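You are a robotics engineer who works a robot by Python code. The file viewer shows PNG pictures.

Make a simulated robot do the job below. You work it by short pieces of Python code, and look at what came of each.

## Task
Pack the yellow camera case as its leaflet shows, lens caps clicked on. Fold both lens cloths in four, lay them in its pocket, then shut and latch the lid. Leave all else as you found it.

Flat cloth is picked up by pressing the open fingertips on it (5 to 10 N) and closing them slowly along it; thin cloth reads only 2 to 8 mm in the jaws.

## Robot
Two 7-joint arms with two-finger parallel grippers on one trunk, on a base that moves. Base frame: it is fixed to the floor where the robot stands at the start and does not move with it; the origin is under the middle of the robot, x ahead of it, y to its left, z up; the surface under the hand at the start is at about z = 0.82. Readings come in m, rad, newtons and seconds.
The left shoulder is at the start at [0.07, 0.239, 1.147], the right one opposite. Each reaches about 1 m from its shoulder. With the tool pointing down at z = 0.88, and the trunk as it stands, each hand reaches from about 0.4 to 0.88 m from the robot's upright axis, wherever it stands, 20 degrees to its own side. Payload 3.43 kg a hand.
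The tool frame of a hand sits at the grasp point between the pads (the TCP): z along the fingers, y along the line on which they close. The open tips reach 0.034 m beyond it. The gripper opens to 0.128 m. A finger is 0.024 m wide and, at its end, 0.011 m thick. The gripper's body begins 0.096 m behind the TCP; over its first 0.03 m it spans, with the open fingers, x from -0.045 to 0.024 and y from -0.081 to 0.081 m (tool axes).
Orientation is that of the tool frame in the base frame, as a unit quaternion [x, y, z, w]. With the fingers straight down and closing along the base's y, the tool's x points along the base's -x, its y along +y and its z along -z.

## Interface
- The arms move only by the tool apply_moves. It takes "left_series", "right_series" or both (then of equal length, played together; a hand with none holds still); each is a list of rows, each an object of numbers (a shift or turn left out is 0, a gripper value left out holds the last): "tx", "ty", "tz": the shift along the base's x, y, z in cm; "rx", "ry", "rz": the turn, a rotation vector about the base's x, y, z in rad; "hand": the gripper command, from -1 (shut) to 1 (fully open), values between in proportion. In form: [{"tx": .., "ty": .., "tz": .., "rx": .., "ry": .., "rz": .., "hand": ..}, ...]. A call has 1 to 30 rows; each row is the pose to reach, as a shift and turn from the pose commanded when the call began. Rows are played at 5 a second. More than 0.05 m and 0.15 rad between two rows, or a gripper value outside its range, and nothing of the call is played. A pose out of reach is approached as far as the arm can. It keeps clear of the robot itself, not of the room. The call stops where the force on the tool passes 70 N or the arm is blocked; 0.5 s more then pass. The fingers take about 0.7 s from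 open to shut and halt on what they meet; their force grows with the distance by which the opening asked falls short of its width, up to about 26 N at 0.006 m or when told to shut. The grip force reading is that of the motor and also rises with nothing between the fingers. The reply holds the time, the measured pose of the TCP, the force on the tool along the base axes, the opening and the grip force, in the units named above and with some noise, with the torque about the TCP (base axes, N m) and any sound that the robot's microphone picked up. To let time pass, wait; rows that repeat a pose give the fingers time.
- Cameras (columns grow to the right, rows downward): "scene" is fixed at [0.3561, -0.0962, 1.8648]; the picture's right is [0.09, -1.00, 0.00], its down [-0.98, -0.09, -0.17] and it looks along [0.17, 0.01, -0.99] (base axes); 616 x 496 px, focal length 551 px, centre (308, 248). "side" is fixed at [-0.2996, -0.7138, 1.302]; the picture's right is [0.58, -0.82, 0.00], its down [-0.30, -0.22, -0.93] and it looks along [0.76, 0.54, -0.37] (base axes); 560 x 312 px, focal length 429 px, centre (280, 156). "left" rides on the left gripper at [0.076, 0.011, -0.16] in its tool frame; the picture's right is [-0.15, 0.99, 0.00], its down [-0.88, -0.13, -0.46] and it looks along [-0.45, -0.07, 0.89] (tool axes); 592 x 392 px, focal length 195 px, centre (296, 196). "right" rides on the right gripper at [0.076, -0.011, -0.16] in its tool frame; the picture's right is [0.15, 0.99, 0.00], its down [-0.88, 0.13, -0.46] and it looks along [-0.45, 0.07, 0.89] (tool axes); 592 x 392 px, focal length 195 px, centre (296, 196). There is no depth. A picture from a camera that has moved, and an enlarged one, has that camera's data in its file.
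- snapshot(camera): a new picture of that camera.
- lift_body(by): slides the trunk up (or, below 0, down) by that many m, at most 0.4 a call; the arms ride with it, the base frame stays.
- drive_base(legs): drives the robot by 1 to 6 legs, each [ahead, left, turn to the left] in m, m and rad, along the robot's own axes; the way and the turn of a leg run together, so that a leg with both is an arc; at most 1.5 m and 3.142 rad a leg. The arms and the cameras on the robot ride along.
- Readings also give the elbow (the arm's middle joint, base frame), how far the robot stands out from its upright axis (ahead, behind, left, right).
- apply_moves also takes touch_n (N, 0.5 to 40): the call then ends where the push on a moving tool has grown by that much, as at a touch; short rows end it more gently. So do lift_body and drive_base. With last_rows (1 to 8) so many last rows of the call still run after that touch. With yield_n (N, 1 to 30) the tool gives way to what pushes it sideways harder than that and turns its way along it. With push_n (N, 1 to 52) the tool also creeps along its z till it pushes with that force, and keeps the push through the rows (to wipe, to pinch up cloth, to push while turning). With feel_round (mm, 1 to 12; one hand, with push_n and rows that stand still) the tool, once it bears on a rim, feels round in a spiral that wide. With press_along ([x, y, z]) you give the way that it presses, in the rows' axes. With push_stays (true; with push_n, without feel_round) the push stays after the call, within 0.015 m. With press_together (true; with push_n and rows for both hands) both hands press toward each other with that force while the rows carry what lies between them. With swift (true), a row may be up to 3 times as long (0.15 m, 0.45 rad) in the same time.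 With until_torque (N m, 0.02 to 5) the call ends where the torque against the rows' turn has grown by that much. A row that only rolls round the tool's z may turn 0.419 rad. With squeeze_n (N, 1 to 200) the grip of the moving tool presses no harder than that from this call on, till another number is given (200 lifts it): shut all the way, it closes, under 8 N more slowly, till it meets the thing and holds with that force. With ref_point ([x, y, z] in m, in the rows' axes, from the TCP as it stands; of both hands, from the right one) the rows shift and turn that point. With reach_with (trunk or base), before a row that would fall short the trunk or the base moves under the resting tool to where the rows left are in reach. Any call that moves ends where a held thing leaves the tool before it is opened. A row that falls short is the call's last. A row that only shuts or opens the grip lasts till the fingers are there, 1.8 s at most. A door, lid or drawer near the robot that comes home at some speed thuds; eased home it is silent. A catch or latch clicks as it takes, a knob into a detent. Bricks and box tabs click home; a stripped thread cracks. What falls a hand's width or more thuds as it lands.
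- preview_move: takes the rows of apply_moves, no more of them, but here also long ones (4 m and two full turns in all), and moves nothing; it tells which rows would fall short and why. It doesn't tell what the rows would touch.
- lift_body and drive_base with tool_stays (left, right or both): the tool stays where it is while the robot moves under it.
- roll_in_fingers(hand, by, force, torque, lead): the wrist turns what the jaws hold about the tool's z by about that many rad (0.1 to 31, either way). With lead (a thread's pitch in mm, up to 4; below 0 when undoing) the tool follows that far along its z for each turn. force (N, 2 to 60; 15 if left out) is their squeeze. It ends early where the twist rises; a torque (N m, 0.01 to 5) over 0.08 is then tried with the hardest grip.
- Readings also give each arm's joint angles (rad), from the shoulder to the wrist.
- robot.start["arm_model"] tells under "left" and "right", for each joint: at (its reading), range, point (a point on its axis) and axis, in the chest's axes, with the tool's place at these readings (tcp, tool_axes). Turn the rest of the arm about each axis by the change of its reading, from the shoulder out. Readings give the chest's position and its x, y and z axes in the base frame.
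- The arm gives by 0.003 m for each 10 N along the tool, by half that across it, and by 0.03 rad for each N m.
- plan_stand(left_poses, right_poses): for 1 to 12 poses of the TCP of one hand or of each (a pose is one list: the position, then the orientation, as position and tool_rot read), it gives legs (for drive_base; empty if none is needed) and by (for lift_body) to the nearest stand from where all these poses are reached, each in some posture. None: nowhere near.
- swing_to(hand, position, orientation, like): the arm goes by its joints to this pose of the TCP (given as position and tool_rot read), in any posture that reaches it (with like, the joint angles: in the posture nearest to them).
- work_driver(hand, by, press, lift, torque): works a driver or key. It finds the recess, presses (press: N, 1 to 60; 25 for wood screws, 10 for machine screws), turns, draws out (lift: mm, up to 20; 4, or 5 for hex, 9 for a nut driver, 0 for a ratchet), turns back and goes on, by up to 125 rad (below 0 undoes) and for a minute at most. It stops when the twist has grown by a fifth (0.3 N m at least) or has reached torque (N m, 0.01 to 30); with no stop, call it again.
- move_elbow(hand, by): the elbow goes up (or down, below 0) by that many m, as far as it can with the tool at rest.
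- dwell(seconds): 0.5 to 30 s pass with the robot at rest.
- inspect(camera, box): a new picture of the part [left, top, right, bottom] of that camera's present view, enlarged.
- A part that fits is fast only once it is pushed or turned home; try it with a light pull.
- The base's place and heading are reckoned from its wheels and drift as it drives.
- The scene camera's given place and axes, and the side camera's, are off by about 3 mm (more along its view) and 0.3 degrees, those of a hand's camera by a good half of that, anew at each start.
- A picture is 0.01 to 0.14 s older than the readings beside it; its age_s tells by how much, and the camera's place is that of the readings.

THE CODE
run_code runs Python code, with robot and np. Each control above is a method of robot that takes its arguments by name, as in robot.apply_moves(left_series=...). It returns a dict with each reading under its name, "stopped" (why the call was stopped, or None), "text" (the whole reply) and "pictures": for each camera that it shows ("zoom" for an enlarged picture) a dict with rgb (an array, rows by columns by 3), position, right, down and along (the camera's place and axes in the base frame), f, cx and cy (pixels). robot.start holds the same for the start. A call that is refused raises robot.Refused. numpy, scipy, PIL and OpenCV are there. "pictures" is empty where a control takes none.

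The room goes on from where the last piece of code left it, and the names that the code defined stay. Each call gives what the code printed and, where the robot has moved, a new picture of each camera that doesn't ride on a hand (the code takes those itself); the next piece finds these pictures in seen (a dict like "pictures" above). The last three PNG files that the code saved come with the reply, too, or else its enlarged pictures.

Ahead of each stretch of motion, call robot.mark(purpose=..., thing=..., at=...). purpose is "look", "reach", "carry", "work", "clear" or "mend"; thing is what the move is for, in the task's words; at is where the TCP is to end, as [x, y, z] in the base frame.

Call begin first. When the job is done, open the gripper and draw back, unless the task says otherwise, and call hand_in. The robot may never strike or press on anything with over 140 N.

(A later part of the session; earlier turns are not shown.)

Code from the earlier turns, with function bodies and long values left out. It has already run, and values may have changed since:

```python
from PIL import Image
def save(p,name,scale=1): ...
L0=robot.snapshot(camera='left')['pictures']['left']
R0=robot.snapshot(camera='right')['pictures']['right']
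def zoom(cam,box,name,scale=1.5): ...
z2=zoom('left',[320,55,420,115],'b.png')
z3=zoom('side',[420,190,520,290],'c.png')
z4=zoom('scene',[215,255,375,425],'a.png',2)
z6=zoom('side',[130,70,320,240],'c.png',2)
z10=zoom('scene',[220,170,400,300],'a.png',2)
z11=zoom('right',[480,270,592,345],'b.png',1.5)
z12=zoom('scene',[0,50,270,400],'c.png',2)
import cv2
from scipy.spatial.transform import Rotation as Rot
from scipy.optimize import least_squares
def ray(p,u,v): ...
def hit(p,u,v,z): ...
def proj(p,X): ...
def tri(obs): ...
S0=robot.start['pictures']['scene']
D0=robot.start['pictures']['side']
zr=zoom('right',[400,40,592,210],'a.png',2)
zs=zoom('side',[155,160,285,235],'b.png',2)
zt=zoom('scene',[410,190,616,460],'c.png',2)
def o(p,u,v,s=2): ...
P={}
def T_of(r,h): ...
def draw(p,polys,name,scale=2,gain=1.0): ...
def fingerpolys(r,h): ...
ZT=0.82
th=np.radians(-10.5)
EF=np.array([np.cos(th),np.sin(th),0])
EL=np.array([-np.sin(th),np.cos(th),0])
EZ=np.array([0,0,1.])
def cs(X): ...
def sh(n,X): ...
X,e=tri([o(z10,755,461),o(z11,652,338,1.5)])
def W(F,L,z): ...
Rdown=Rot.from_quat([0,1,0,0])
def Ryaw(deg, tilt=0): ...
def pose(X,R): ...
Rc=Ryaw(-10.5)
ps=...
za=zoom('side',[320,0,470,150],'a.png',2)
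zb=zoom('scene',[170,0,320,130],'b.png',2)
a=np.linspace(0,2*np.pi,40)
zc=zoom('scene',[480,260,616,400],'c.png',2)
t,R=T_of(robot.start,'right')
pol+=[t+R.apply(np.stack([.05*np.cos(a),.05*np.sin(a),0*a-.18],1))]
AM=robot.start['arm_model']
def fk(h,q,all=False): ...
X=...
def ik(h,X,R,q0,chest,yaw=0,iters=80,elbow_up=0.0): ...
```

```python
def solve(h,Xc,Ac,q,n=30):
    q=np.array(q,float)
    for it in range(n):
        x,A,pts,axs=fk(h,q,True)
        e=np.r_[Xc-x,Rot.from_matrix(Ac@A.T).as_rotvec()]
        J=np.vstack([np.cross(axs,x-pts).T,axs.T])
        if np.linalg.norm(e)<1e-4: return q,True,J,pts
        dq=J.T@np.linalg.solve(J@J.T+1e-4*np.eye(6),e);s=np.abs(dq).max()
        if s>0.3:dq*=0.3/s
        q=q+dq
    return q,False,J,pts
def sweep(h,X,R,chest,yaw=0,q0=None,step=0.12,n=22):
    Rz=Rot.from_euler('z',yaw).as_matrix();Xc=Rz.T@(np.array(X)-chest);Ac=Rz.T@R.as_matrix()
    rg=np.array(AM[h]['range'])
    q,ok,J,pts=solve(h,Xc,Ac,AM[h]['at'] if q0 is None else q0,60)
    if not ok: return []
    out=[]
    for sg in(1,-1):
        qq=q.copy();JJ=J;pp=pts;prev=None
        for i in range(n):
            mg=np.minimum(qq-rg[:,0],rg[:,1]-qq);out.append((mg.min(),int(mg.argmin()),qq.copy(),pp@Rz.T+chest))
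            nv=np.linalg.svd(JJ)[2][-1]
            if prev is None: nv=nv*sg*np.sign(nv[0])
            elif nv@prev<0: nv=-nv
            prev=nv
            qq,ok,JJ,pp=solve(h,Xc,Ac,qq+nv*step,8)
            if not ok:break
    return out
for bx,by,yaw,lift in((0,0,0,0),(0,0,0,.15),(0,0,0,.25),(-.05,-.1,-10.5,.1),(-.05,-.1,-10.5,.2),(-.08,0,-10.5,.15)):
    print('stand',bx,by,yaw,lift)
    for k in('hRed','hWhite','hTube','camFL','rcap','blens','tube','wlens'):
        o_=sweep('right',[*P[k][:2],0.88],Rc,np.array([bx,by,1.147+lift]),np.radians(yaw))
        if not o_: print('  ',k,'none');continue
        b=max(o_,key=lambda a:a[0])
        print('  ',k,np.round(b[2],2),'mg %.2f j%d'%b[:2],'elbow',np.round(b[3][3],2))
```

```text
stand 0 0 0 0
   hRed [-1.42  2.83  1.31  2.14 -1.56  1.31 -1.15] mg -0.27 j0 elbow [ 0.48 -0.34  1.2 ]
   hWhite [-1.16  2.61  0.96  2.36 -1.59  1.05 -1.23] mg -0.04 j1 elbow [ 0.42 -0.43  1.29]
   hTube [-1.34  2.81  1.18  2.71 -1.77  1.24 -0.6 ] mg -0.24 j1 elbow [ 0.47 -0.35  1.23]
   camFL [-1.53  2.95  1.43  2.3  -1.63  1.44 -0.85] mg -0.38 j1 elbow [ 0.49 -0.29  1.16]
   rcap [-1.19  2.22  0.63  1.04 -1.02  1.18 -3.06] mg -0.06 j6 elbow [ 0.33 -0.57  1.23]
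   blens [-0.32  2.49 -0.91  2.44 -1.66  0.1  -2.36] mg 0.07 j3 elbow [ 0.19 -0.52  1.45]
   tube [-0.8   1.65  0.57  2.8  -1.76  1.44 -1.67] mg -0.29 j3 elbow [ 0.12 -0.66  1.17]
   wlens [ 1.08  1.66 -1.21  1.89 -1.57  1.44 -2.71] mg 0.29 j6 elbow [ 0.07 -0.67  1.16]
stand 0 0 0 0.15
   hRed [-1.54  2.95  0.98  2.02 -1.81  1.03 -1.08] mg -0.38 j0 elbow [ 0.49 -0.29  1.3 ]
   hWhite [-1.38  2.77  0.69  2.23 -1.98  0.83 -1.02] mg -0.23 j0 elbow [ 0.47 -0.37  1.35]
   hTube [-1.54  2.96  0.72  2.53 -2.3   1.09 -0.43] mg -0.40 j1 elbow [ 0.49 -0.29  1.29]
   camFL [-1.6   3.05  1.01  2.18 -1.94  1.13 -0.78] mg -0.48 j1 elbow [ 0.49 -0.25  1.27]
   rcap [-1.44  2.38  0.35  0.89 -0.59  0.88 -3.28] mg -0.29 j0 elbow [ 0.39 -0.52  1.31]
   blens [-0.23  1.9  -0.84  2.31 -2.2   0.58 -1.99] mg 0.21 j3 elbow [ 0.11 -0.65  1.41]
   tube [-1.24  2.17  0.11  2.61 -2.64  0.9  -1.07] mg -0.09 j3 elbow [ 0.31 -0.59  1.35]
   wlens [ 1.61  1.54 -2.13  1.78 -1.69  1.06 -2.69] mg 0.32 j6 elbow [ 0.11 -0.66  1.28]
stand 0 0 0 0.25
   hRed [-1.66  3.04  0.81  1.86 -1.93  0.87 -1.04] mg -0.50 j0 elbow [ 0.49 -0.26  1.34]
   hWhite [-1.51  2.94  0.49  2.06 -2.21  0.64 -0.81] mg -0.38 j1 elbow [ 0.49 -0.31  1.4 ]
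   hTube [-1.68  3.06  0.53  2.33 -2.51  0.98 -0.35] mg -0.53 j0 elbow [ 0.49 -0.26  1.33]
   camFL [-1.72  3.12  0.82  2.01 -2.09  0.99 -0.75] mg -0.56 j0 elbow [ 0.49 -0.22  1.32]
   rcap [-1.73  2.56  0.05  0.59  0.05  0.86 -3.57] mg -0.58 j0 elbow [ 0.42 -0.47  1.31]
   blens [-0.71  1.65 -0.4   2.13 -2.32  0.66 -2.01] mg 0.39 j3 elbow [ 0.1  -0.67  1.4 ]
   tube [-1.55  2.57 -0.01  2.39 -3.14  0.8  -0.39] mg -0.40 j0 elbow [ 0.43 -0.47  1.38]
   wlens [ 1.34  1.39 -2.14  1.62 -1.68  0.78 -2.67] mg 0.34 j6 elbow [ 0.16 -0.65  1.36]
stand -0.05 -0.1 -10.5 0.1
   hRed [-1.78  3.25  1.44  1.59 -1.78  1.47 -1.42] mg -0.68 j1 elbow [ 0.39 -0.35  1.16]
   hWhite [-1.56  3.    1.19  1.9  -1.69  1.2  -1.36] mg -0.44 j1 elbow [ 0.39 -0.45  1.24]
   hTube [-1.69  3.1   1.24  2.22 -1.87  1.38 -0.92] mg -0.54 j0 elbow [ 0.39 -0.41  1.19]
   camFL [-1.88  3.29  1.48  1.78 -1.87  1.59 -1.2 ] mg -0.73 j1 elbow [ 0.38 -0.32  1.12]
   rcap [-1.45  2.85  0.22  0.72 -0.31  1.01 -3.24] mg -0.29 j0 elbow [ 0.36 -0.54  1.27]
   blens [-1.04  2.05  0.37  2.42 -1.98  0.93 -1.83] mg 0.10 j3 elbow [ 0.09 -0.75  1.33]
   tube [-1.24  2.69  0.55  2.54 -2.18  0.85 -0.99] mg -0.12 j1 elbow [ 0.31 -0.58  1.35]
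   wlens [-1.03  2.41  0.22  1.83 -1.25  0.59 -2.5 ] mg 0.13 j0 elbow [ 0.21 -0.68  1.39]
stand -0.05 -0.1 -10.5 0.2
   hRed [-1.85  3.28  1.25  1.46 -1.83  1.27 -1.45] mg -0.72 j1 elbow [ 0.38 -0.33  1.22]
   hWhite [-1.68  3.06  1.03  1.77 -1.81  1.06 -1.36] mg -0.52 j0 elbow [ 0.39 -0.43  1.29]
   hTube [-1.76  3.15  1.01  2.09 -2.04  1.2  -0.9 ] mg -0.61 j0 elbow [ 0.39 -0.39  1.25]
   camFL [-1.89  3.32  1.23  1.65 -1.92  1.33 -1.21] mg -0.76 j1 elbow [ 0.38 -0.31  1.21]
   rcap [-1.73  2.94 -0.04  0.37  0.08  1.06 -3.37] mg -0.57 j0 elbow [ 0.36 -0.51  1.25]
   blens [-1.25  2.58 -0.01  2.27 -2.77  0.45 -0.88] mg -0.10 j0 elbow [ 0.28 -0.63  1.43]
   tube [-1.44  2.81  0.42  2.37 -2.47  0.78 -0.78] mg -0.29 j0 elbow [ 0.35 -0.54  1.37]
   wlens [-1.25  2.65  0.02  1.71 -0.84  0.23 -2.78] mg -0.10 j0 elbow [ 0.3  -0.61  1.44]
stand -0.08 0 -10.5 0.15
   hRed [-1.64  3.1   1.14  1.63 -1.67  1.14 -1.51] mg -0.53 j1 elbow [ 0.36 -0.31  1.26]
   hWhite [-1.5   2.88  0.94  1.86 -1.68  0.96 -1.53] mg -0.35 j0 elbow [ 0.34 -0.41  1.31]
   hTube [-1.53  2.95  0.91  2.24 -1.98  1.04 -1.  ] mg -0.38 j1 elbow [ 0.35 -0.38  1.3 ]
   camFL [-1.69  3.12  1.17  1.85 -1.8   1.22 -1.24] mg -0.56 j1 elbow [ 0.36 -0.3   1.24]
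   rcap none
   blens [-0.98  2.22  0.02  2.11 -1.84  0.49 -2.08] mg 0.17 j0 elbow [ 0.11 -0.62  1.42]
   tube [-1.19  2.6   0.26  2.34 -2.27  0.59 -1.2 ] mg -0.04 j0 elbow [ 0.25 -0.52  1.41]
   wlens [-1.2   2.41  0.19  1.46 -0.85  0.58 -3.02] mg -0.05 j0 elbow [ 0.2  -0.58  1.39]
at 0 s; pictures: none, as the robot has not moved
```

```python
seedA=[1.5,0.8,-1.8,1.9,-1.6,1.3,-2.0];seedB=[1.5,0.8,-1.8,1.9,1.55,-1.3,1.0]
for bx,by,yaw,lift in((0,0,0,0),(0,0,0,.1),(0,0,0,.2),(-.05,-.05,-10.5,.1)):
    print('stand',bx,by,yaw,lift)
    for k in('hRed','hWhite','hTube','camFL','rcap','blens','tube','wlens'):
      for seed in (seedA,seedB):
        o_=sweep('right',[*P[k][:2],0.88],Rc,np.array([bx,by,1.147+lift]),np.radians(yaw),seed,n=14)
        o_=[a for a in o_ if a[2][1]<1.5]
        if not o_: print('  ',k,'none');continue
        b=max(o_,key=lambda a:a[0])
        print('  ',k,np.round(b[2],2),'mg %.2f j%d'%b[:2],'elbow',np.round(b[3][3],2))
```

```text
stand 0 0 0 0
   hRed [ 1.49  0.34 -1.58  2.14 -1.65  1.58 -1.16] mg 0.38 j3 elbow [ 0.48 -0.35  1.12]
   hRed [ 1.49  0.34 -1.58  2.14  1.49 -1.58  1.98] mg 0.38 j3 elbow [ 0.48 -0.35  1.12]
   hWhite [ 1.24  0.64 -1.29  2.36 -1.7   1.81 -1.29] mg 0.15 j3 elbow [ 0.41 -0.47  1.04]
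   hWhite [ 1.24  0.64 -1.29  2.36  1.44 -1.81  1.86] mg 0.15 j3 elbow [ 0.41 -0.47  1.04]
   hTube [ 0.99  0.32 -1.14  2.71 -1.62  2.16 -0.71] mg -0.19 j3 elbow [ 0.42 -0.34  0.93]
   hTube [ 0.98  0.32 -1.13  2.71  1.52 -2.16  2.43] mg -0.19 j3 elbow [ 0.42 -0.34  0.93]
   camFL [ 1.33  0.2  -1.45  2.3  -1.7   1.77 -0.88] mg 0.21 j3 elbow [ 0.48 -0.29  1.05]
   camFL [ 1.33  0.2  -1.45  2.3   1.44 -1.77  2.26] mg 0.21 j3 elbow [ 0.48 -0.29  1.05]
   rcap [ 1.52  1.05 -1.58  1.04 -1.56  1.51 -2.97] mg 0.03 j6 elbow [ 0.31 -0.59  1.14]
   rcap [ 1.71  1.03 -1.96  1.04  1.77 -1.38  0.16] mg 0.61 j2 elbow [ 0.31 -0.59  1.17]
   blens none
   blens none
   tube [ 2.55  1.45 -2.81  2.8  -1.78  1.39 -1.66] mg -0.29 j3 elbow [ 0.13 -0.66  1.18]
   tube [ 2.55  1.45 -2.8   2.8   1.36 -1.39  1.49] mg -0.29 j3 elbow [ 0.13 -0.66  1.18]
   wlens none
   wlens none
stand 0 0 0 0.1
   hRed [ 1.32  0.34 -1.68  2.08 -1.87  1.52 -1.2 ] mg 0.44 j3 elbow [ 0.47 -0.35  1.14]
   hRed [ 1.32  0.34 -1.68  2.08  1.27 -1.52  1.94] mg 0.44 j3 elbow [ 0.47 -0.35  1.14]
   hWhite [ 1.    0.64 -1.32  2.3  -1.99  1.78 -1.41] mg 0.22 j3 elbow [ 0.37 -0.47  1.06]
   hWhite [ 0.99  0.64 -1.32  2.3   1.16 -1.78  1.73] mg 0.22 j3 elbow [ 0.37 -0.47  1.06]
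   hTube [ 0.79  0.46 -1.35  2.61 -2.1   2.05 -1.02] mg -0.10 j3 elbow [ 0.35 -0.4   0.97]
   hTube [ 1.93 -0.08 -2.59  2.61  0.72 -0.77  3.05] mg -0.10 j3 elbow [ 0.47 -0.19  1.37]
   camFL [ 1.2   0.23 -1.64  2.24 -1.94  1.67 -0.96] mg 0.27 j3 elbow [ 0.46 -0.3   1.09]
   camFL [ 1.2   0.23 -1.63  2.24  1.19 -1.68  2.18] mg 0.27 j3 elbow [ 0.46 -0.3   1.09]
   rcap [ 1.31  1.01 -1.51  0.97 -1.59  1.36 -3.  ] mg 0.00 j6 elbow [ 0.31 -0.58  1.19]
   rcap [ 1.45  1.   -1.79  0.97  1.71 -1.27  0.14] mg 0.74 j5 elbow [ 0.32 -0.58  1.21]
   blens none
   blens none
   tube [ 0.31  1.43 -0.9   2.7  -2.16  1.46 -1.71] mg -0.18 j3 elbow [ 0.11 -0.66  1.17]
   tube [ 0.3   1.43 -0.89  2.7   0.98 -1.46  1.43] mg -0.18 j3 elbow [ 0.11 -0.66  1.17]
   wlens none
   wlens none
stand 0 0 0 0.2
   hRed [ 1.16  0.33 -1.76  1.95 -2.05  1.43 -1.27] mg 0.57 j3 elbow [ 0.45 -0.35  1.18]
   hRed [ 1.15  0.33 -1.75  1.95  1.09 -1.44  1.87] mg 0.57 j3 elbow [ 0.44 -0.35  1.18]
   hWhite [ 0.84  0.64 -1.39  2.16 -2.21  1.64 -1.52] mg 0.36 j3 elbow [ 0.34 -0.47  1.11]
   hWhite [ 0.89  0.65 -1.46  2.16  0.95 -1.6   1.65] mg 0.36 j3 elbow [ 0.35 -0.47  1.13]
   hTube [ 0.54  0.54 -1.37  2.44 -2.45  1.92 -1.32] mg 0.08 j3 elbow [ 0.27 -0.43  1.02]
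   hTube [ 0.59  0.55 -1.43  2.44  0.71 -1.89  1.86] mg 0.08 j3 elbow [ 0.28 -0.43  1.03]
   camFL [ 1.03  0.26 -1.73  2.1  -2.17  1.59 -1.08] mg 0.41 j3 elbow [ 0.43 -0.32  1.13]
   camFL [ 1.08  0.25 -1.79  2.1   1.   -1.54  2.1 ] mg 0.41 j3 elbow [ 0.44 -0.31  1.14]
   rcap [ 1.16  0.9  -1.51  0.77 -1.56  1.21 -3.1 ] mg -0.10 j6 elbow [ 0.33 -0.55  1.23]
   rcap [ 1.27  0.89 -1.79  0.77  1.77 -1.12  0.03] mg 0.74 j3 elbow [ 0.34 -0.55  1.26]
   blens none
   blens none
   tube [ 0.12  1.3  -0.97  2.5  -2.42  1.36 -1.77] mg 0.01 j3 elbow [ 0.1  -0.64  1.21]
   tube [ 0.12  1.3  -0.96  2.5   0.73 -1.36  1.37] mg 0.01 j3 elbow [ 0.1  -0.64  1.21]
   wlens [ 1.49  1.47 -2.16  1.71 -1.69  0.91 -2.67] mg 0.33 j6 elbow [ 0.13 -0.66  1.32]
   wlens [ 0.28  1.46 -0.82  1.71  1.37 -1.06  0.44] mg 0.80 j3 elbow [ 0.11 -0.66  1.29]
stand -0.05 -0.05 -10.5 0.1
   hRed [ 1.28  0.02 -1.6   1.7  -1.86  1.58 -1.46] mg 0.42 j1 elbow [ 0.38 -0.35  1.12]
   hRed [ 1.27  0.02 -1.59  1.7   1.27 -1.58  1.68] mg 0.42 j1 elbow [ 0.38 -0.35  1.12]
   hWhite [ 1.4   0.31 -1.75  1.96 -1.81  1.42 -1.45] mg 0.55 j3 elbow [ 0.36 -0.47  1.17]
   hWhite [ 1.4   0.31 -1.74  1.97  1.33 -1.43  1.69] mg 0.55 j3 elbow [ 0.36 -0.47  1.17]
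   hTube [ 1.13  0.24 -1.6   2.31 -1.98  1.75 -1.1 ] mg 0.20 j3 elbow [ 0.34 -0.43  1.07]
   hTube [ 1.12  0.24 -1.6   2.31  1.16 -1.76  2.04] mg 0.20 j3 elbow [ 0.34 -0.43  1.07]
   camFL [ 1.23 -0.03 -1.63  1.89 -1.9   1.63 -1.22] mg 0.37 j1 elbow [ 0.38 -0.32  1.11]
   camFL [ 1.23 -0.03 -1.62  1.89  1.23 -1.64  1.92] mg 0.37 j5 elbow [ 0.38 -0.32  1.1 ]
   rcap [ 1.38  0.47 -1.56  0.45 -1.58  1.39 -3.16] mg -0.16 j6 elbow [ 0.32 -0.53  1.18]
   rcap [ 1.42  0.47 -1.73  0.45  1.72 -1.35 -0.02] mg 0.42 j3 elbow [ 0.33 -0.53  1.18]
   blens [ 0.45  1.39 -0.79  2.33 -1.92  1.45 -2.25] mg 0.18 j3 elbow [-0.04 -0.72  1.17]
   blens [ 0.45  1.39 -0.79  2.33  1.22 -1.45  0.89] mg 0.18 j3 elbow [-0.04 -0.72  1.17]
   tube [ 0.55  0.86 -0.85  2.52 -2.06  1.95 -1.81] mg -0.01 j3 elbow [ 0.09 -0.63  1.01]
   tube [ 0.55  0.86 -0.85  2.52  1.08 -1.95  1.33] mg -0.01 j3 elbow [ 0.09 -0.63  1.  ]
   wlens [ 1.7   1.14 -2.12  1.73 -1.58  1.14 -2.56] mg 0.44 j6 elbow [ 0.1  -0.7   1.26]
   wlens [ 1.43  1.18 -1.76  1.73  1.47 -1.28  0.57] mg 0.73 j5 elbow [ 0.09 -0.71  1.22]
at 0 s; pictures: none, as the robot has not moved
```

```python
from scipy.ndimage import map_coordinates, gaussian_filter
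SZ={'scene':(616,496),'side':(560,312),'left':(592,392),'right':(592,392)}
def zat(cam,X,mag=6,base=None):
    b=base if base is not None else robot.snapshot(camera=cam)['pictures'][cam]
    u,v=proj(b,X);Wd,H=SZ[cam];w,h=Wd/mag,H/mag
    if not(0<u<Wd and 0<v<H): return None
    l=min(max(u-w/2,0),Wd-w);t=min(max(v-h/2,0),H-h)
    z=robot.inspect(camera=cam,box=[float(l),float(t),float(min(l+w,Wd)),float(min(t+h,H))])['pictures']['zoom'];z['cam']=cam
    return z
def circ(c,r,n=72,a0=0,a1=2*np.pi):
    a=np.linspace(a0,a1,n);return np.array(c)+np.stack([r*np.cos(a),r*np.sin(a),0*a],1)
def prep(p,s=1.2):
    k='_g%.1f'%s
    if k not in p: p[k]=gaussian_filter(np.sqrt(np.asarray(p['rgb']).astype(float)+4),(s,s,0))
    return p[k]
def samp(p,q,s=1.2):
    g=prep(p,s);return np.stack([map_coordinates(g[...,c],[q[...,1]-.5,q[...,0]-.5],order=1,mode='nearest') for c in range(3)],-1)
def gradn(p,q,n): return np.linalg.norm(samp(p,q+n*1.0)-samp(p,q-n*1.0),axis=-1)
def normals(q):
    t=np.gradient(q,axis=0);t/=np.linalg.norm(t,axis=1)[:,None]+1e-9;return np.stack([t[:,1],-t[:,0]],1)
def edges(p,q,n,w):
    ss=np.arange(-w,w+.01,.25);G=gradn(p,q[:,None]+n[:,None]*ss[None,:,None],n[:,None])
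    i=G.argmax(1);H,Wd=p['rgb'].shape[:2]
    ok=(i>0)&(i<len(ss)-1)&(q[:,0]>3)&(q[:,0]<Wd-3)&(q[:,1]>3)&(q[:,1]<H-3)
    return q+n*ss[i][:,None],G.max(1),ok
def hits(p,q,z):
    d=np.array(p['along'])+np.outer((q[:,0]-p['cx'])/p['f'],p['right'])+np.outer((q[:,1]-p['cy'])/p['f'],p['down'])
    o=np.array(p['position']);return o+d*((z-o[2])/d[:,2])[:,None]
def fitc(p,c,r,sw=0.006,rs=(0,),a0=0,a1=2*np.pi,fixr=False,w=3):
    c=np.array(c,float);dist=np.linalg.norm(c-p['position']);mpp=dist/p['f']
    best=(-1,)
    k=max(1,int(sw/mpp));st=max(1,k//12)
    sh_=np.stack(np.meshgrid(np.arange(-k,k+1,st),np.arange(-k,k+1,st)),-1).reshape(-1,2).astype(float)
    for dr in rs:
        q=proj(p,circ(c,r+dr,48,a0,a1));n=normals(q)
        sc=np.sqrt(gradn(p,q[None]+sh_[:,None],n[None])).mean(1)
        if sc.max()>best[0]: best=(sc.max(),dr,sh_[sc.argmax()])
    c=hit(p,*(proj(p,c)+best[2]),c[2]);r=r+best[1]
    for it in range(3):
        q=proj(p,circ(c,r,120,a0,a1));n=normals(q);e,g,ok=edges(p,q,n,w+st if it==0 else w)
        ok&=g>0.35*np.median(g);E=hits(p,e[ok],c[2])
        s=least_squares(lambda x:(np.hypot(E[:,0]-x[0],E[:,1]-x[1])-(r if fixr else x[2]))/mpp,[c[0],c[1],r],loss='soft_l1',f_scale=.6)
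        c[:2]=s.x[:2]
        if not fixr:r=s.x[2]
    return c,r,float(np.median(np.abs(s.fun))),ok.mean()
def tile(ims,name,nc=4,w=300):
    ims=[cv2.resize(i,(w,int(w*i.shape[0]/i.shape[1])),interpolation=cv2.INTER_AREA) for i in ims];h=max(i.shape[0] for i in ims)
    ims=[np.pad(i,((0,h-i.shape[0]),(0,0),(0,0))) for i in ims]
    while len(ims)%nc: ims.append(np.zeros_like(ims[0]))
    Image.fromarray(np.vstack([np.hstack(ims[i:i+nc]) for i in range(0,len(ims),nc)])).save(name)
def crop(p,im,c,rad,scale=1):
    u,v=proj(p,c)*scale;k=int(rad*p['f']/((c-p['position'])@p['along'])*scale)
    im=np.pad(im,((k,k),(k,k),(0,0)));u=int(np.clip(u,0,im.shape[1]-2*k));v=int(np.clip(v,0,im.shape[0]-2*k));return im[v:v+2*k,u:u+2*k]
RAD=dict(hRed=.017,hBlue=.020,hWhite=.024,hOr=.012,hRing=.030,hTube=.015,bcap=.02,wcap=.023,rcap=.017,ring=.025,camlens=.007,rlens=.010,tube=.0135,orange=.008,blens=.013,wlens=.017)
base={'scene':S0,'side':D0,'right':R0}
Z={};OBS=[];
for cam in base:
    ims=[]
    for k in RAD:
        if (cam,k) in(('scene','wlens'),('right','camlens'),('right','blens')):continue
        z=zat(cam,P[k],6,base[cam])
        if z is None: continue
        Z[cam,k]=z
        c,r,e,f=fitc(z,P[k],RAD[k],rs=np.arange(-.001,.00101,.0005))
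        z['fit']=(c,r);print(cam,k,c,'d=%.1f'%(r*2000),'%.2f %.2f'%(e,f))
        ims.append(crop(z,draw(z,[circ(c,r)],None,2,1.3),c,.035,2))
    tile(ims,cam+'.png')
```

```text
scene hRed [ 0.437  -0.0117  0.8485] d=33.8 0.20 0.70
scene hBlue [ 0.4261 -0.0695  0.8484] d=39.6 0.32 0.93
scene hWhite [ 0.4134 -0.1373  0.8482] d=47.7 0.19 0.94
scene hOr [ 0.3711 -0.0597  0.8488] d=23.9 0.15 0.79
scene hRing [ 0.3377 -0.1083  0.8485] d=58.9 0.41 1.00
scene hTube [ 0.2724 -0.1036  0.8487] d=29.8 0.13 0.88
scene bcap [ 0.4525 -0.2949  0.8305] d=38.5 0.30 1.00
scene wcap [ 0.4216 -0.4375  0.8319] d=46.6 0.13 0.70
scene rcap [ 0.6413 -0.6278  0.8308] d=32.7 0.16 1.00
scene ring [ 0.5563 -0.5432  0.8526] d=54.3 0.14 1.00
scene camlens [ 0.5511 -0.6228  0.8677] d=16.1 0.11 1.00
scene rlens [ 0.3046 -0.4337  0.8599] d=20.0 0.11 1.00
scene tube [ 0.246  -0.3503  0.8565] d=28.0 0.10 1.00
scene orange [ 0.2295 -0.4107  0.8729] d=16.1 0.06 1.00
scene blens [ 0.2304 -0.526   0.8655] d=26.1 0.06 1.00
side hRed [ 0.4363 -0.0152  0.8485] d=33.7 0.25 1.00
side hBlue [ 0.4255 -0.0729  0.8484] d=39.7 0.24 1.00
side hWhite [ 0.4128 -0.1403  0.8482] d=47.7 0.28 0.98
side hOr [ 0.3696 -0.0636  0.8488] d=23.8 0.24 1.00
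side hRing [ 0.3363 -0.112   0.8485] d=59.6 0.25 1.00
side hTube [ 0.2707 -0.1071  0.8487] d=29.8 0.22 0.99
side bcap [ 0.4538 -0.2959  0.8305] d=38.9 0.29 1.00
side wcap [ 0.4206 -0.4401  0.8319] d=46.9 0.29 1.00
side rcap [ 0.643  -0.6299  0.8308] d=33.0 0.36 0.86
side ring [ 0.5591 -0.5444  0.8526] d=54.3 0.25 1.00
side camlens [ 0.5522 -0.6248  0.8677] d=16.1 0.24 1.00
side rlens [ 0.3052 -0.4347  0.8599] d=22.1 0.68 0.86
side tube [ 0.2438 -0.3552  0.8565] d=23.6 0.69 0.68
side orange [ 0.2276 -0.4135  0.8729] d=16.1 0.18 1.00
side blens [ 0.2329 -0.5256  0.8655] d=26.2 0.17 1.00
side wlens [ 0.4015 -0.6196  0.8804] d=35.8 0.70 0.85
right hRed [ 0.4316 -0.0119  0.8485] d=33.4 0.11 1.00
right hBlue [ 0.4207 -0.0699  0.8484] d=39.5 0.10 1.00
right hWhite [ 0.4078 -0.1377  0.8482] d=47.5 0.09 1.00
right hOr [ 0.3656 -0.0603  0.8488] d=23.5 0.11 1.00
right hRing [ 0.3319 -0.1092  0.8485] d=59.6 0.14 1.00
right hTube [ 0.2668 -0.104   0.8487] d=29.6 0.10 1.00
right bcap [ 0.447  -0.294   0.8305] d=38.6 0.25 1.00
right wcap [ 0.4157 -0.4375  0.8319] d=46.7 0.26 0.97
right rcap [ 0.6348 -0.6265  0.8308] d=32.6 0.22 0.57
right ring [ 0.5507 -0.5425  0.8526] d=54.6 0.14 1.00
right rlens [ 0.2991 -0.4337  0.8599] d=20.1 0.20 0.97
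right tube [ 0.2405 -0.3507  0.8565] d=28.0 0.10 0.80
right orange [ 0.2241 -0.4112  0.8729] d=16.2 0.09 0.78
right wlens [ 0.3986 -0.6158  0.8804] d=33.9 0.12 1.00
at 0 s; pictures: scene.png, side.png, right.png
```

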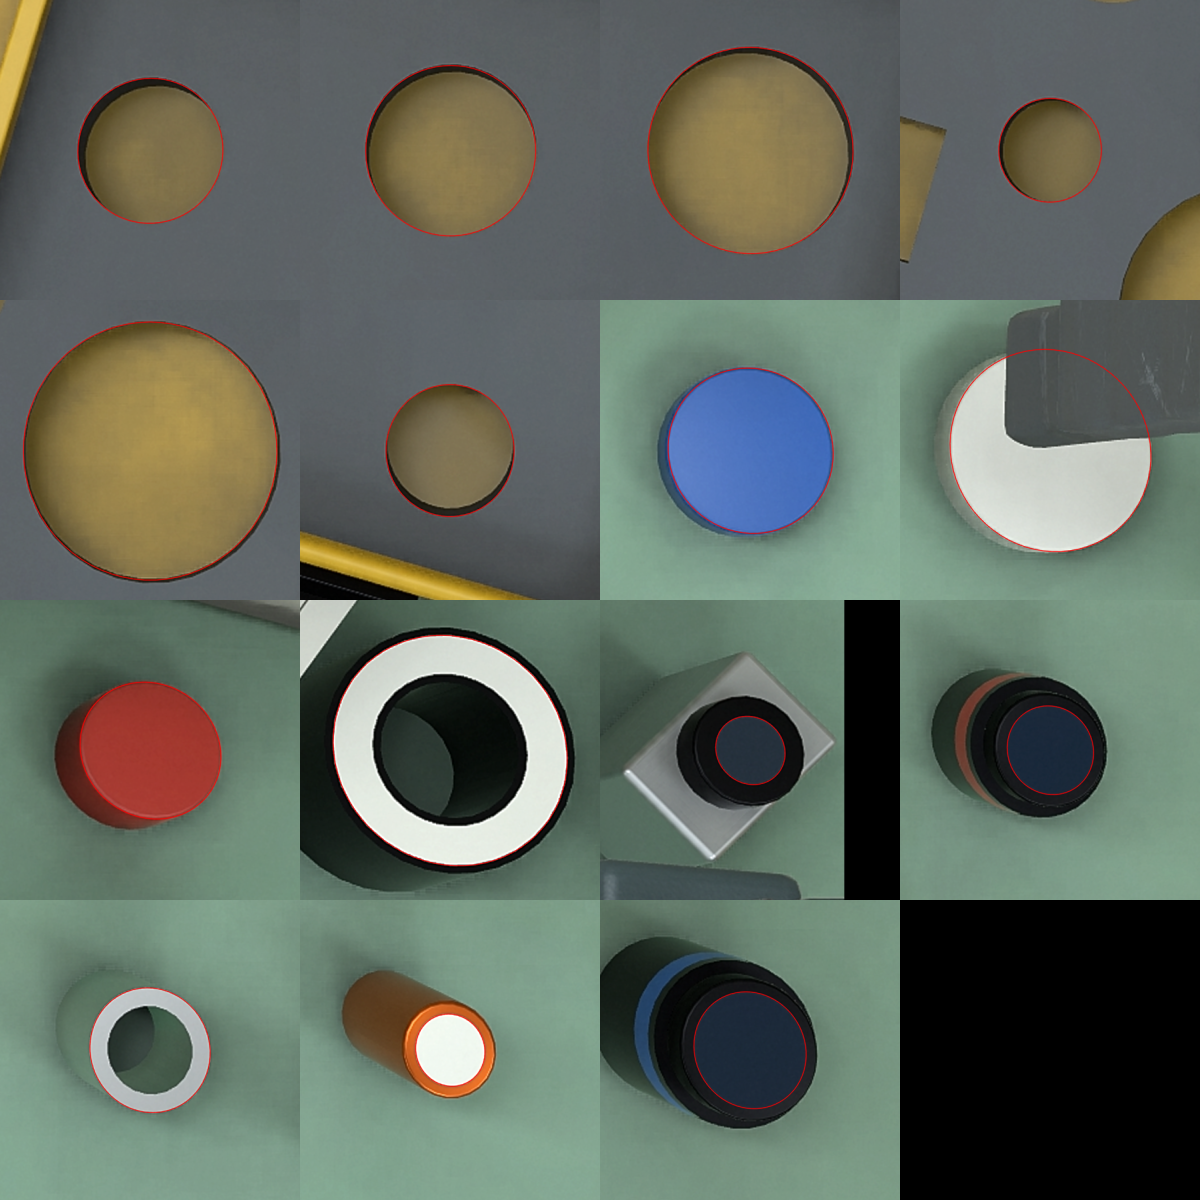

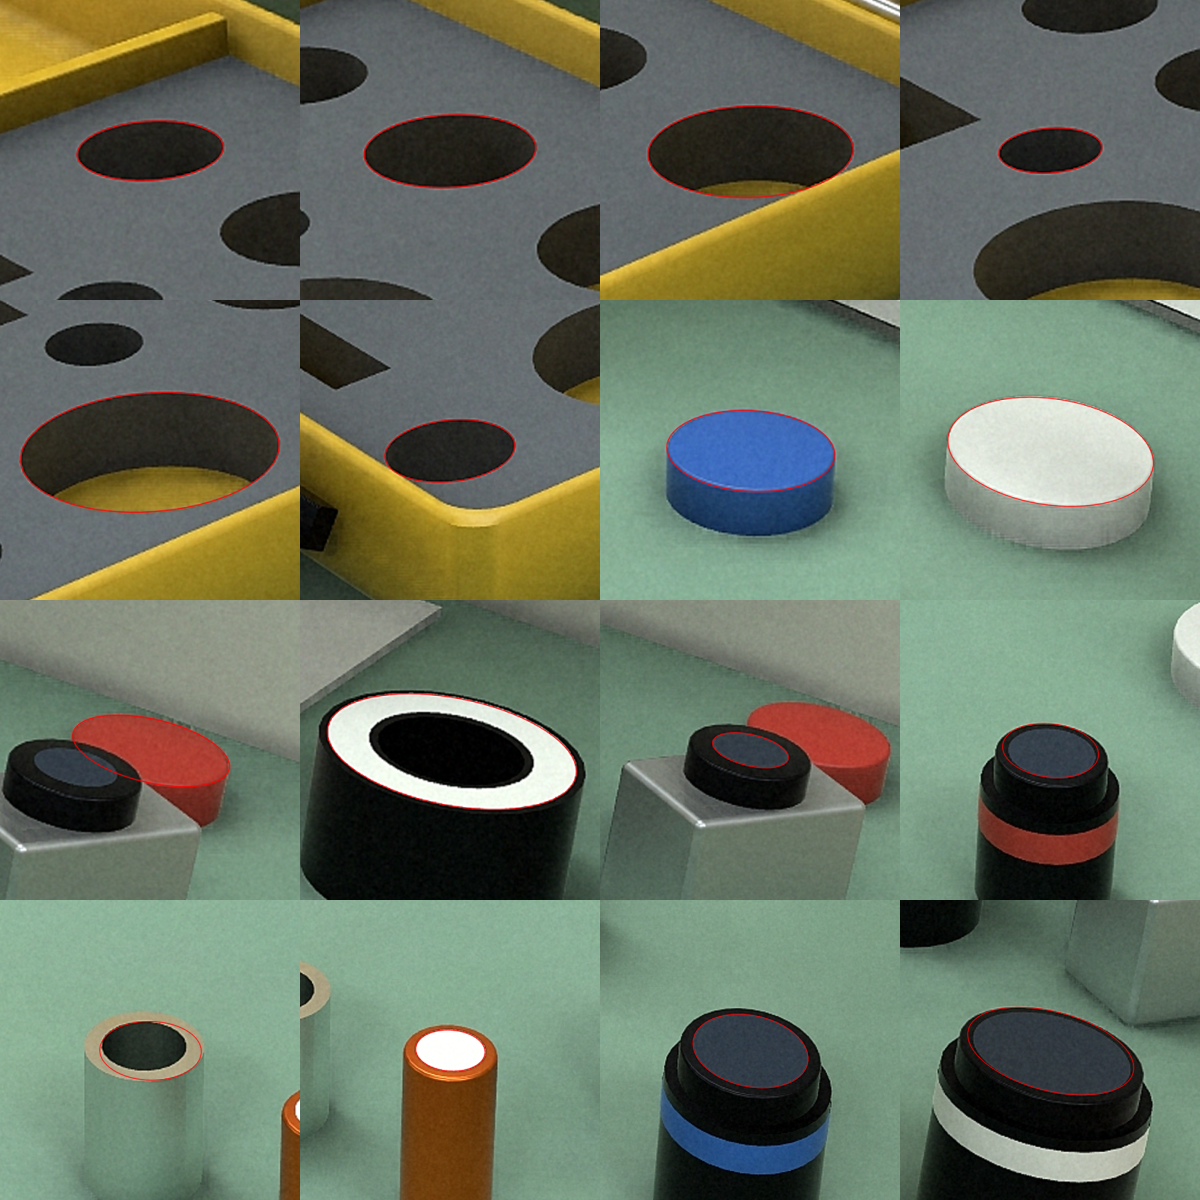

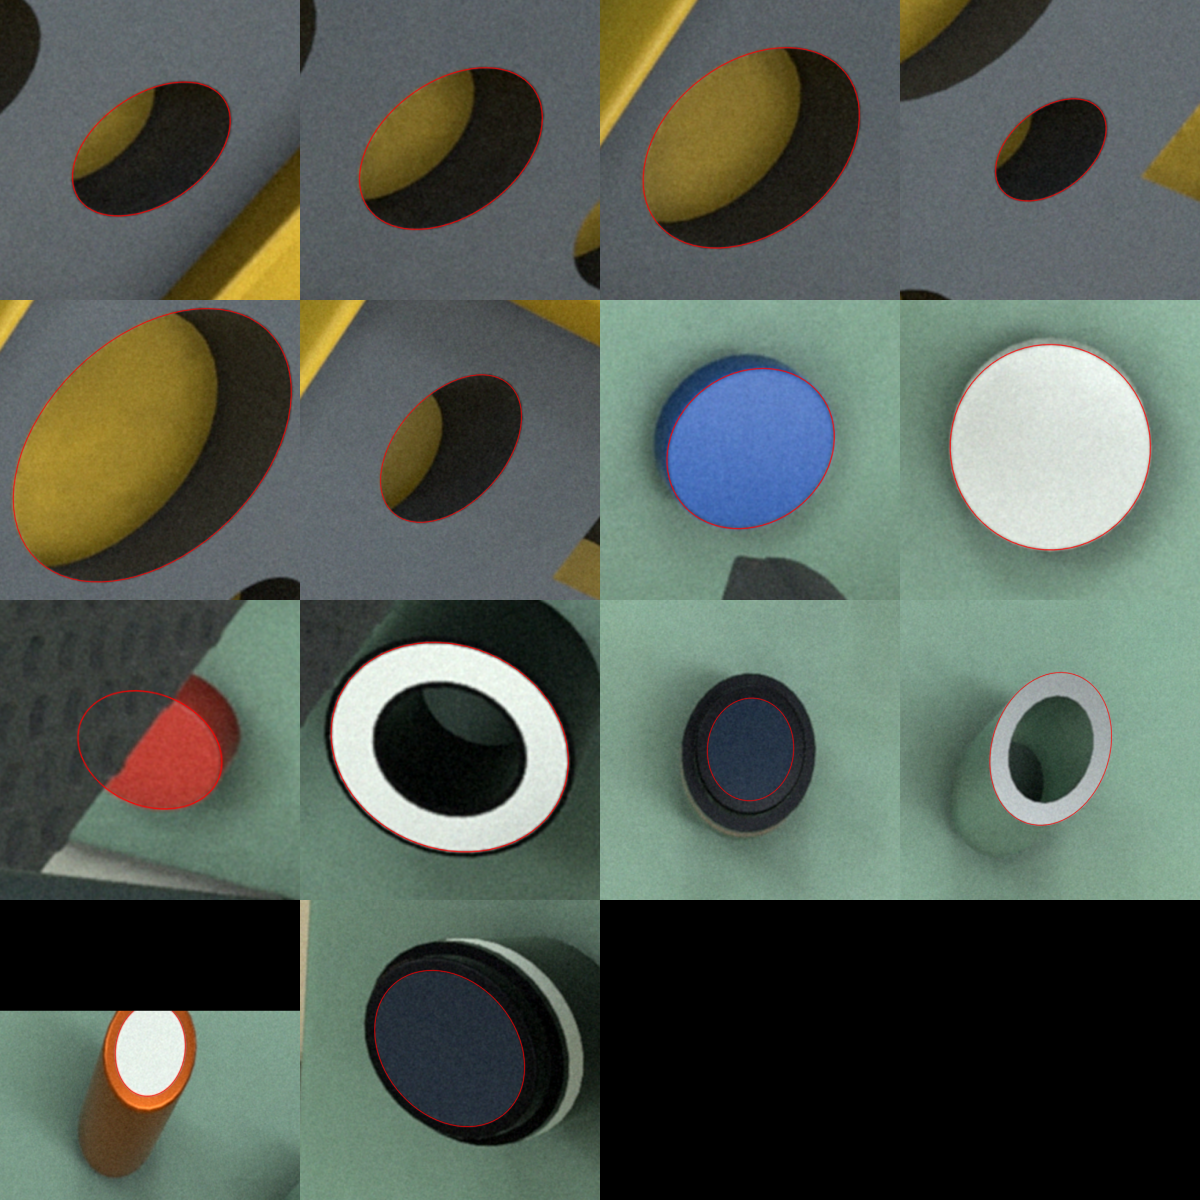

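```python
OBS=[]  # (picture, name, u, v, sigma_m)
def addobs(p,k,X,s=0.0002,pose=None):
    u,v=proj(p,X);OBS.append(dict(p={a:p[a] for a in('position','right','down','along','f','cx','cy')},cam=p['cam'],k=k,u=u,v=v,s=s,pose=pose))
# refit the poor ones
z=Z['side','tube'];z['fit']=fitc(z,P['tube'],.010,rs=(-.0005,0,.0005))[:2];print(z['fit'])
z=Z['side','rlens'];z['fit']=fitc(z,z['fit'][0]-[.001,.0005,0],.010,sw=.0006,fixr=True,w=1.5)[:2];print(z['fit'])
z=Z['side','wlens'];z['fit']=fitc(z,z['fit'][0]-[.001,.0002,0],.017,sw=.0006,fixr=True,w=1.5)[:2];print(z['fit'])
for (cam,k),z in Z.items():
    s=0.0006 if (cam,k) in(('scene','hRing'),('right','rcap'),('side','rlens'),('side','wlens'),('side','rcap')) else 0.00015
    addobs(z,k,z['fit'][0],s,'start' if cam=='right' else None)
# fingertip corners seen by the hand cameras (tool frame points)
FOBS=[]
def addf(h,r,box,uvs,s):
    z=robot.inspect(camera=h,box=box)['pictures']['zoom'];t,R=T_of(r,h)
    for (u,v),x in zip(uvs,(.012,-.012)):
        FOBS.append(dict(p={a:z[a] for a in('position','right','down','along','f','cx','cy')},cam=h,t=t,R=R,x=x,sg=s,g=r[h+'_finger_gap']/2,u=u,v=v))
addf('right',robot.start,[190,140,280,200],[(288,112),(290,250)],-1)
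addf('right',robot.start,[320,160,410,220],[(843-592,96),(802-592,224)],1)
addf('left',robot.start,[180,165,270,225],[(339,464-392),(381,593-392)],-1)
addf('left',robot.start,[325,145,415,205],[(799-592,480-392),(800-592,620-392)],1)
CAL={c:np.zeros(6) for c in SZ};POSE={}
def corr(p,cam=None,cal=None,dp=None):
    cal=CAL[cam or p['cam']] if cal is None else cal
    M=np.stack([p['right'],p['down'],p['along']],1);M2=M@Rot.from_rotvec(cal[3:]).as_matrix()
    q=dict(p);q['position']=np.array(p['position'])+M@cal[:3]
    if dp is not None:
        q['position']=q['position']+dp[:3];M2=Rot.from_rotvec(dp[3:]).as_matrix()@M2
    q['right'],q['down'],q['along']=M2.T;return q
ZPRI={}  # name -> (z, sigma)
TOOLOBS=[]
def BA(verbose=True):
    ks=sorted({o['k'] for o in OBS});ps=sorted({o['pose'] for o in OBS if o['pose']});cams=list(SZ)
    x0=np.r_[np.concatenate([CAL[c] for c in cams]),np.concatenate([POSE.get(a,np.zeros(6)) for a in ps]),np.concatenate([P[k] for k in ks]),0,0]
    def un(x):
        return {c:x[6*i:6*i+6] for i,c in enumerate(cams)},{a:x[24+6*i:30+6*i] for i,a in enumerate(ps)},{k:x[24+6*len(ps)+3*i:][:3] for i,k in enumerate(ks)}
    def res(x):
        C,Q,X=un(x);r=[];cache={}
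        for o in OBS:
            key=(o['cam'],o['pose'])
            if key not in cache: cache[key]=corr(o['p'],cal=C[o['cam']],dp=Q.get(o['pose']))
            p=dict(cache[key]);p.update(f=o['p']['f'],cx=o['p']['cx'],cy=o['p']['cy'])
            d=(X[o['k']]-p['position'])@p['along'];r+=list((proj(p,X[o['k']])-[o['u'],o['v']])*d/p['f']/o['s'])
        for o in FOBS:
            p=corr(o['p'],cal=C[o['cam']]);Y=o['t']+o['R'].apply([o['x'],o['sg']*(o['g']+x[-2]),.034+x[-1]])
            r+=list((proj(p,Y)-[o['u'],o['v']])*.2/p['f']/.0004)
        for c in cams:
            f=1 if c in('scene','side') else .6
            r+=list(C[c]/(f*np.array([.003,.003,.006,.0052,.0052,.0052])))
        for a in ps: r+=list(Q[a]/np.array([.0006,.0006,.0006,.0012,.0012,.0012]))
        hs=[X[k][2] for k in ks if k[0]=='h'];r+=list((np.array(hs)-np.mean(hs))/.0001)
        for k,(z,s) in ZPRI.items():
            if k in X:r.append((X[k][2]-z)/s)
        r+=[x[-2]/.0005,x[-1]/.0005]
        return np.array(r)
    s=least_squares(res,x0,loss='soft_l1',f_scale=2,x_scale=1e-3,max_nfev=30);C,Q,X=un(s.x)
    CAL.update(C);POSE.update(Q);P.update({k:v.copy() for k,v in X.items()})
    if verbose:
        for c in cams:print(c,np.round(C[c][:3]*1000,1),np.round(np.degrees(C[c][3:]),2))
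        for a in ps:print(a,np.round(Q[a][:3]*1000,1),np.round(np.degrees(Q[a][3:]),2))
        print('pad',s.x[-2:],'rms',np.sqrt(np.mean(s.fun**2)))
        for i,o in enumerate(OBS):
            if np.abs(s.fun[2*i:2*i+2]).max()>3:print('  outlier',o['cam'],o['k'],o['pose'],s.fun[2*i:2*i+2])
        for k in ks: sh(k,X[k])
BA()
```

```text
(array([ 0.2444, -0.353 ,  0.8565]), np.float64(0.009871777432733708))
(array([ 0.3042, -0.4356,  0.8599]), 0.01)
(array([ 0.4004, -0.6201,  0.8804]), 0.017)
scene [0.7 1.  0.1] [-0.23 -0.08  0.03]
side [-1.4  0.2 -0.7] [-0.05 -0.22  0.03]
left [ 2.2 -0.2  2.3] [-0.01  0.08 -0.04]
right [ 1.3  0.2 -0. ] [-0.04 -0.08 -0.05]
start [ 0.1 -0.   0. ] [-0.02 -0.01 -0.  ]
pad [ 0.0008 -0.    ] rms 0.33783467025958647
bcap [ 0.447  -0.294   0.8317] case axes [ 0.4931 -0.2076  0.8317]
blens [ 0.2257 -0.5243  0.8684] case axes [ 0.3174 -0.4744  0.8684]
camlens [ 0.5455 -0.6212  0.8685] case axes [ 0.6496 -0.5114  0.8685]
hBlue [ 0.4211 -0.0693  0.8479] case axes [0.4267 0.0086 0.8479]
hOr [ 0.366  -0.0594  0.8479] case axes [0.3707 0.0083 0.8479]
hRed [ 0.432  -0.0114  0.8479] case axes [0.4269 0.0675 0.8479]
hRing [ 0.3324 -0.1085  0.8479] case axes [ 0.3466 -0.0461  0.8479]
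hTube [ 0.2672 -0.1033  0.8479] case axes [ 0.2815 -0.0528  0.8479]
hWhite [ 0.4083 -0.1371  0.8479] case axes [ 0.4264 -0.0604  0.8479]
orange [ 0.2244 -0.4105  0.8723] case axes [ 0.2955 -0.3628  0.8723]
rcap [ 0.6352 -0.626   0.8318] case axes [ 0.7386 -0.4997  0.8318]
ring [ 0.5505 -0.5415  0.8543] case axes [ 0.64   -0.4322  0.8543]
rlens [ 0.2996 -0.4331  0.8603] case axes [ 0.3735 -0.3712  0.8603]
tube [ 0.2409 -0.3501  0.8561] case axes [ 0.3007 -0.3003  0.8561]
wcap [ 0.4163 -0.4369  0.8317] case axes [ 0.4889 -0.3538  0.8317]
wlens [ 0.3995 -0.6164  0.8784] case axes [ 0.5051 -0.5333  0.8784]
at 0 s; pictures: 078_zoom.png, 079_zoom.png, 080_zoom.png
```

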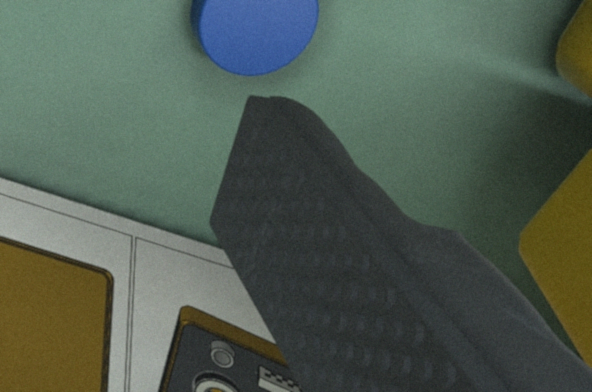

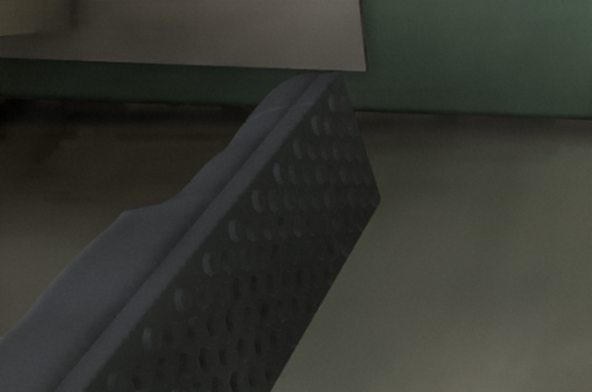

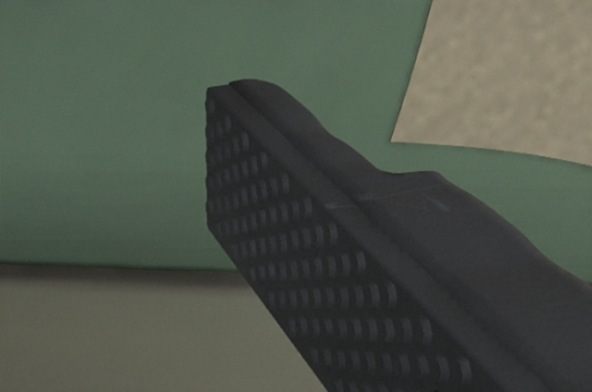

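```python
ims=[]
for k,r,H in(('rlens',.016,.04),('blens',.019,.048),('wlens',.023,.058)):
    z=corr(Z['side',k]);c=P[k]*[1,1,0]
    pol=[circ(c+[0,0,.82+H],r-.003),circ(c+[0,0,.82+H-.008],r),circ(c+[0,0,.82+H-.008],r-.003),circ(c+[0,0,.82],r)]
    ims.append(crop(z,draw(z,pol,None,2,2.2),P[k]-[0,0,.015],.04,2))
for k,r in(('hWhite',.024),('hRing',.03)):
    z=corr(Z['right',k]);c=P[k]*[1,1,0]
    ims.append(crop(z,draw(z,[circ(c+[0,0,.848],r),circ(c+[0,0,.824],r)],None,2,1.5),P[k],.04,2))
z=corr(Z['side','bcap']);c=P['bcap']*[1,1,0]
ims.append(crop(z,draw(z,[circ(c+[0,0,.832],.0195),circ(c+[0,0,.82],.0195)],None,2,1.5),P['bcap'],.03,2))
tile(ims,'a.png',3,420)
save(Z['scene','camlens'],'b.png',2);save(Z['side','camlens'],'c.png',2)
```

```text
at 0 s; pictures: a.png, b.png, c.png
```

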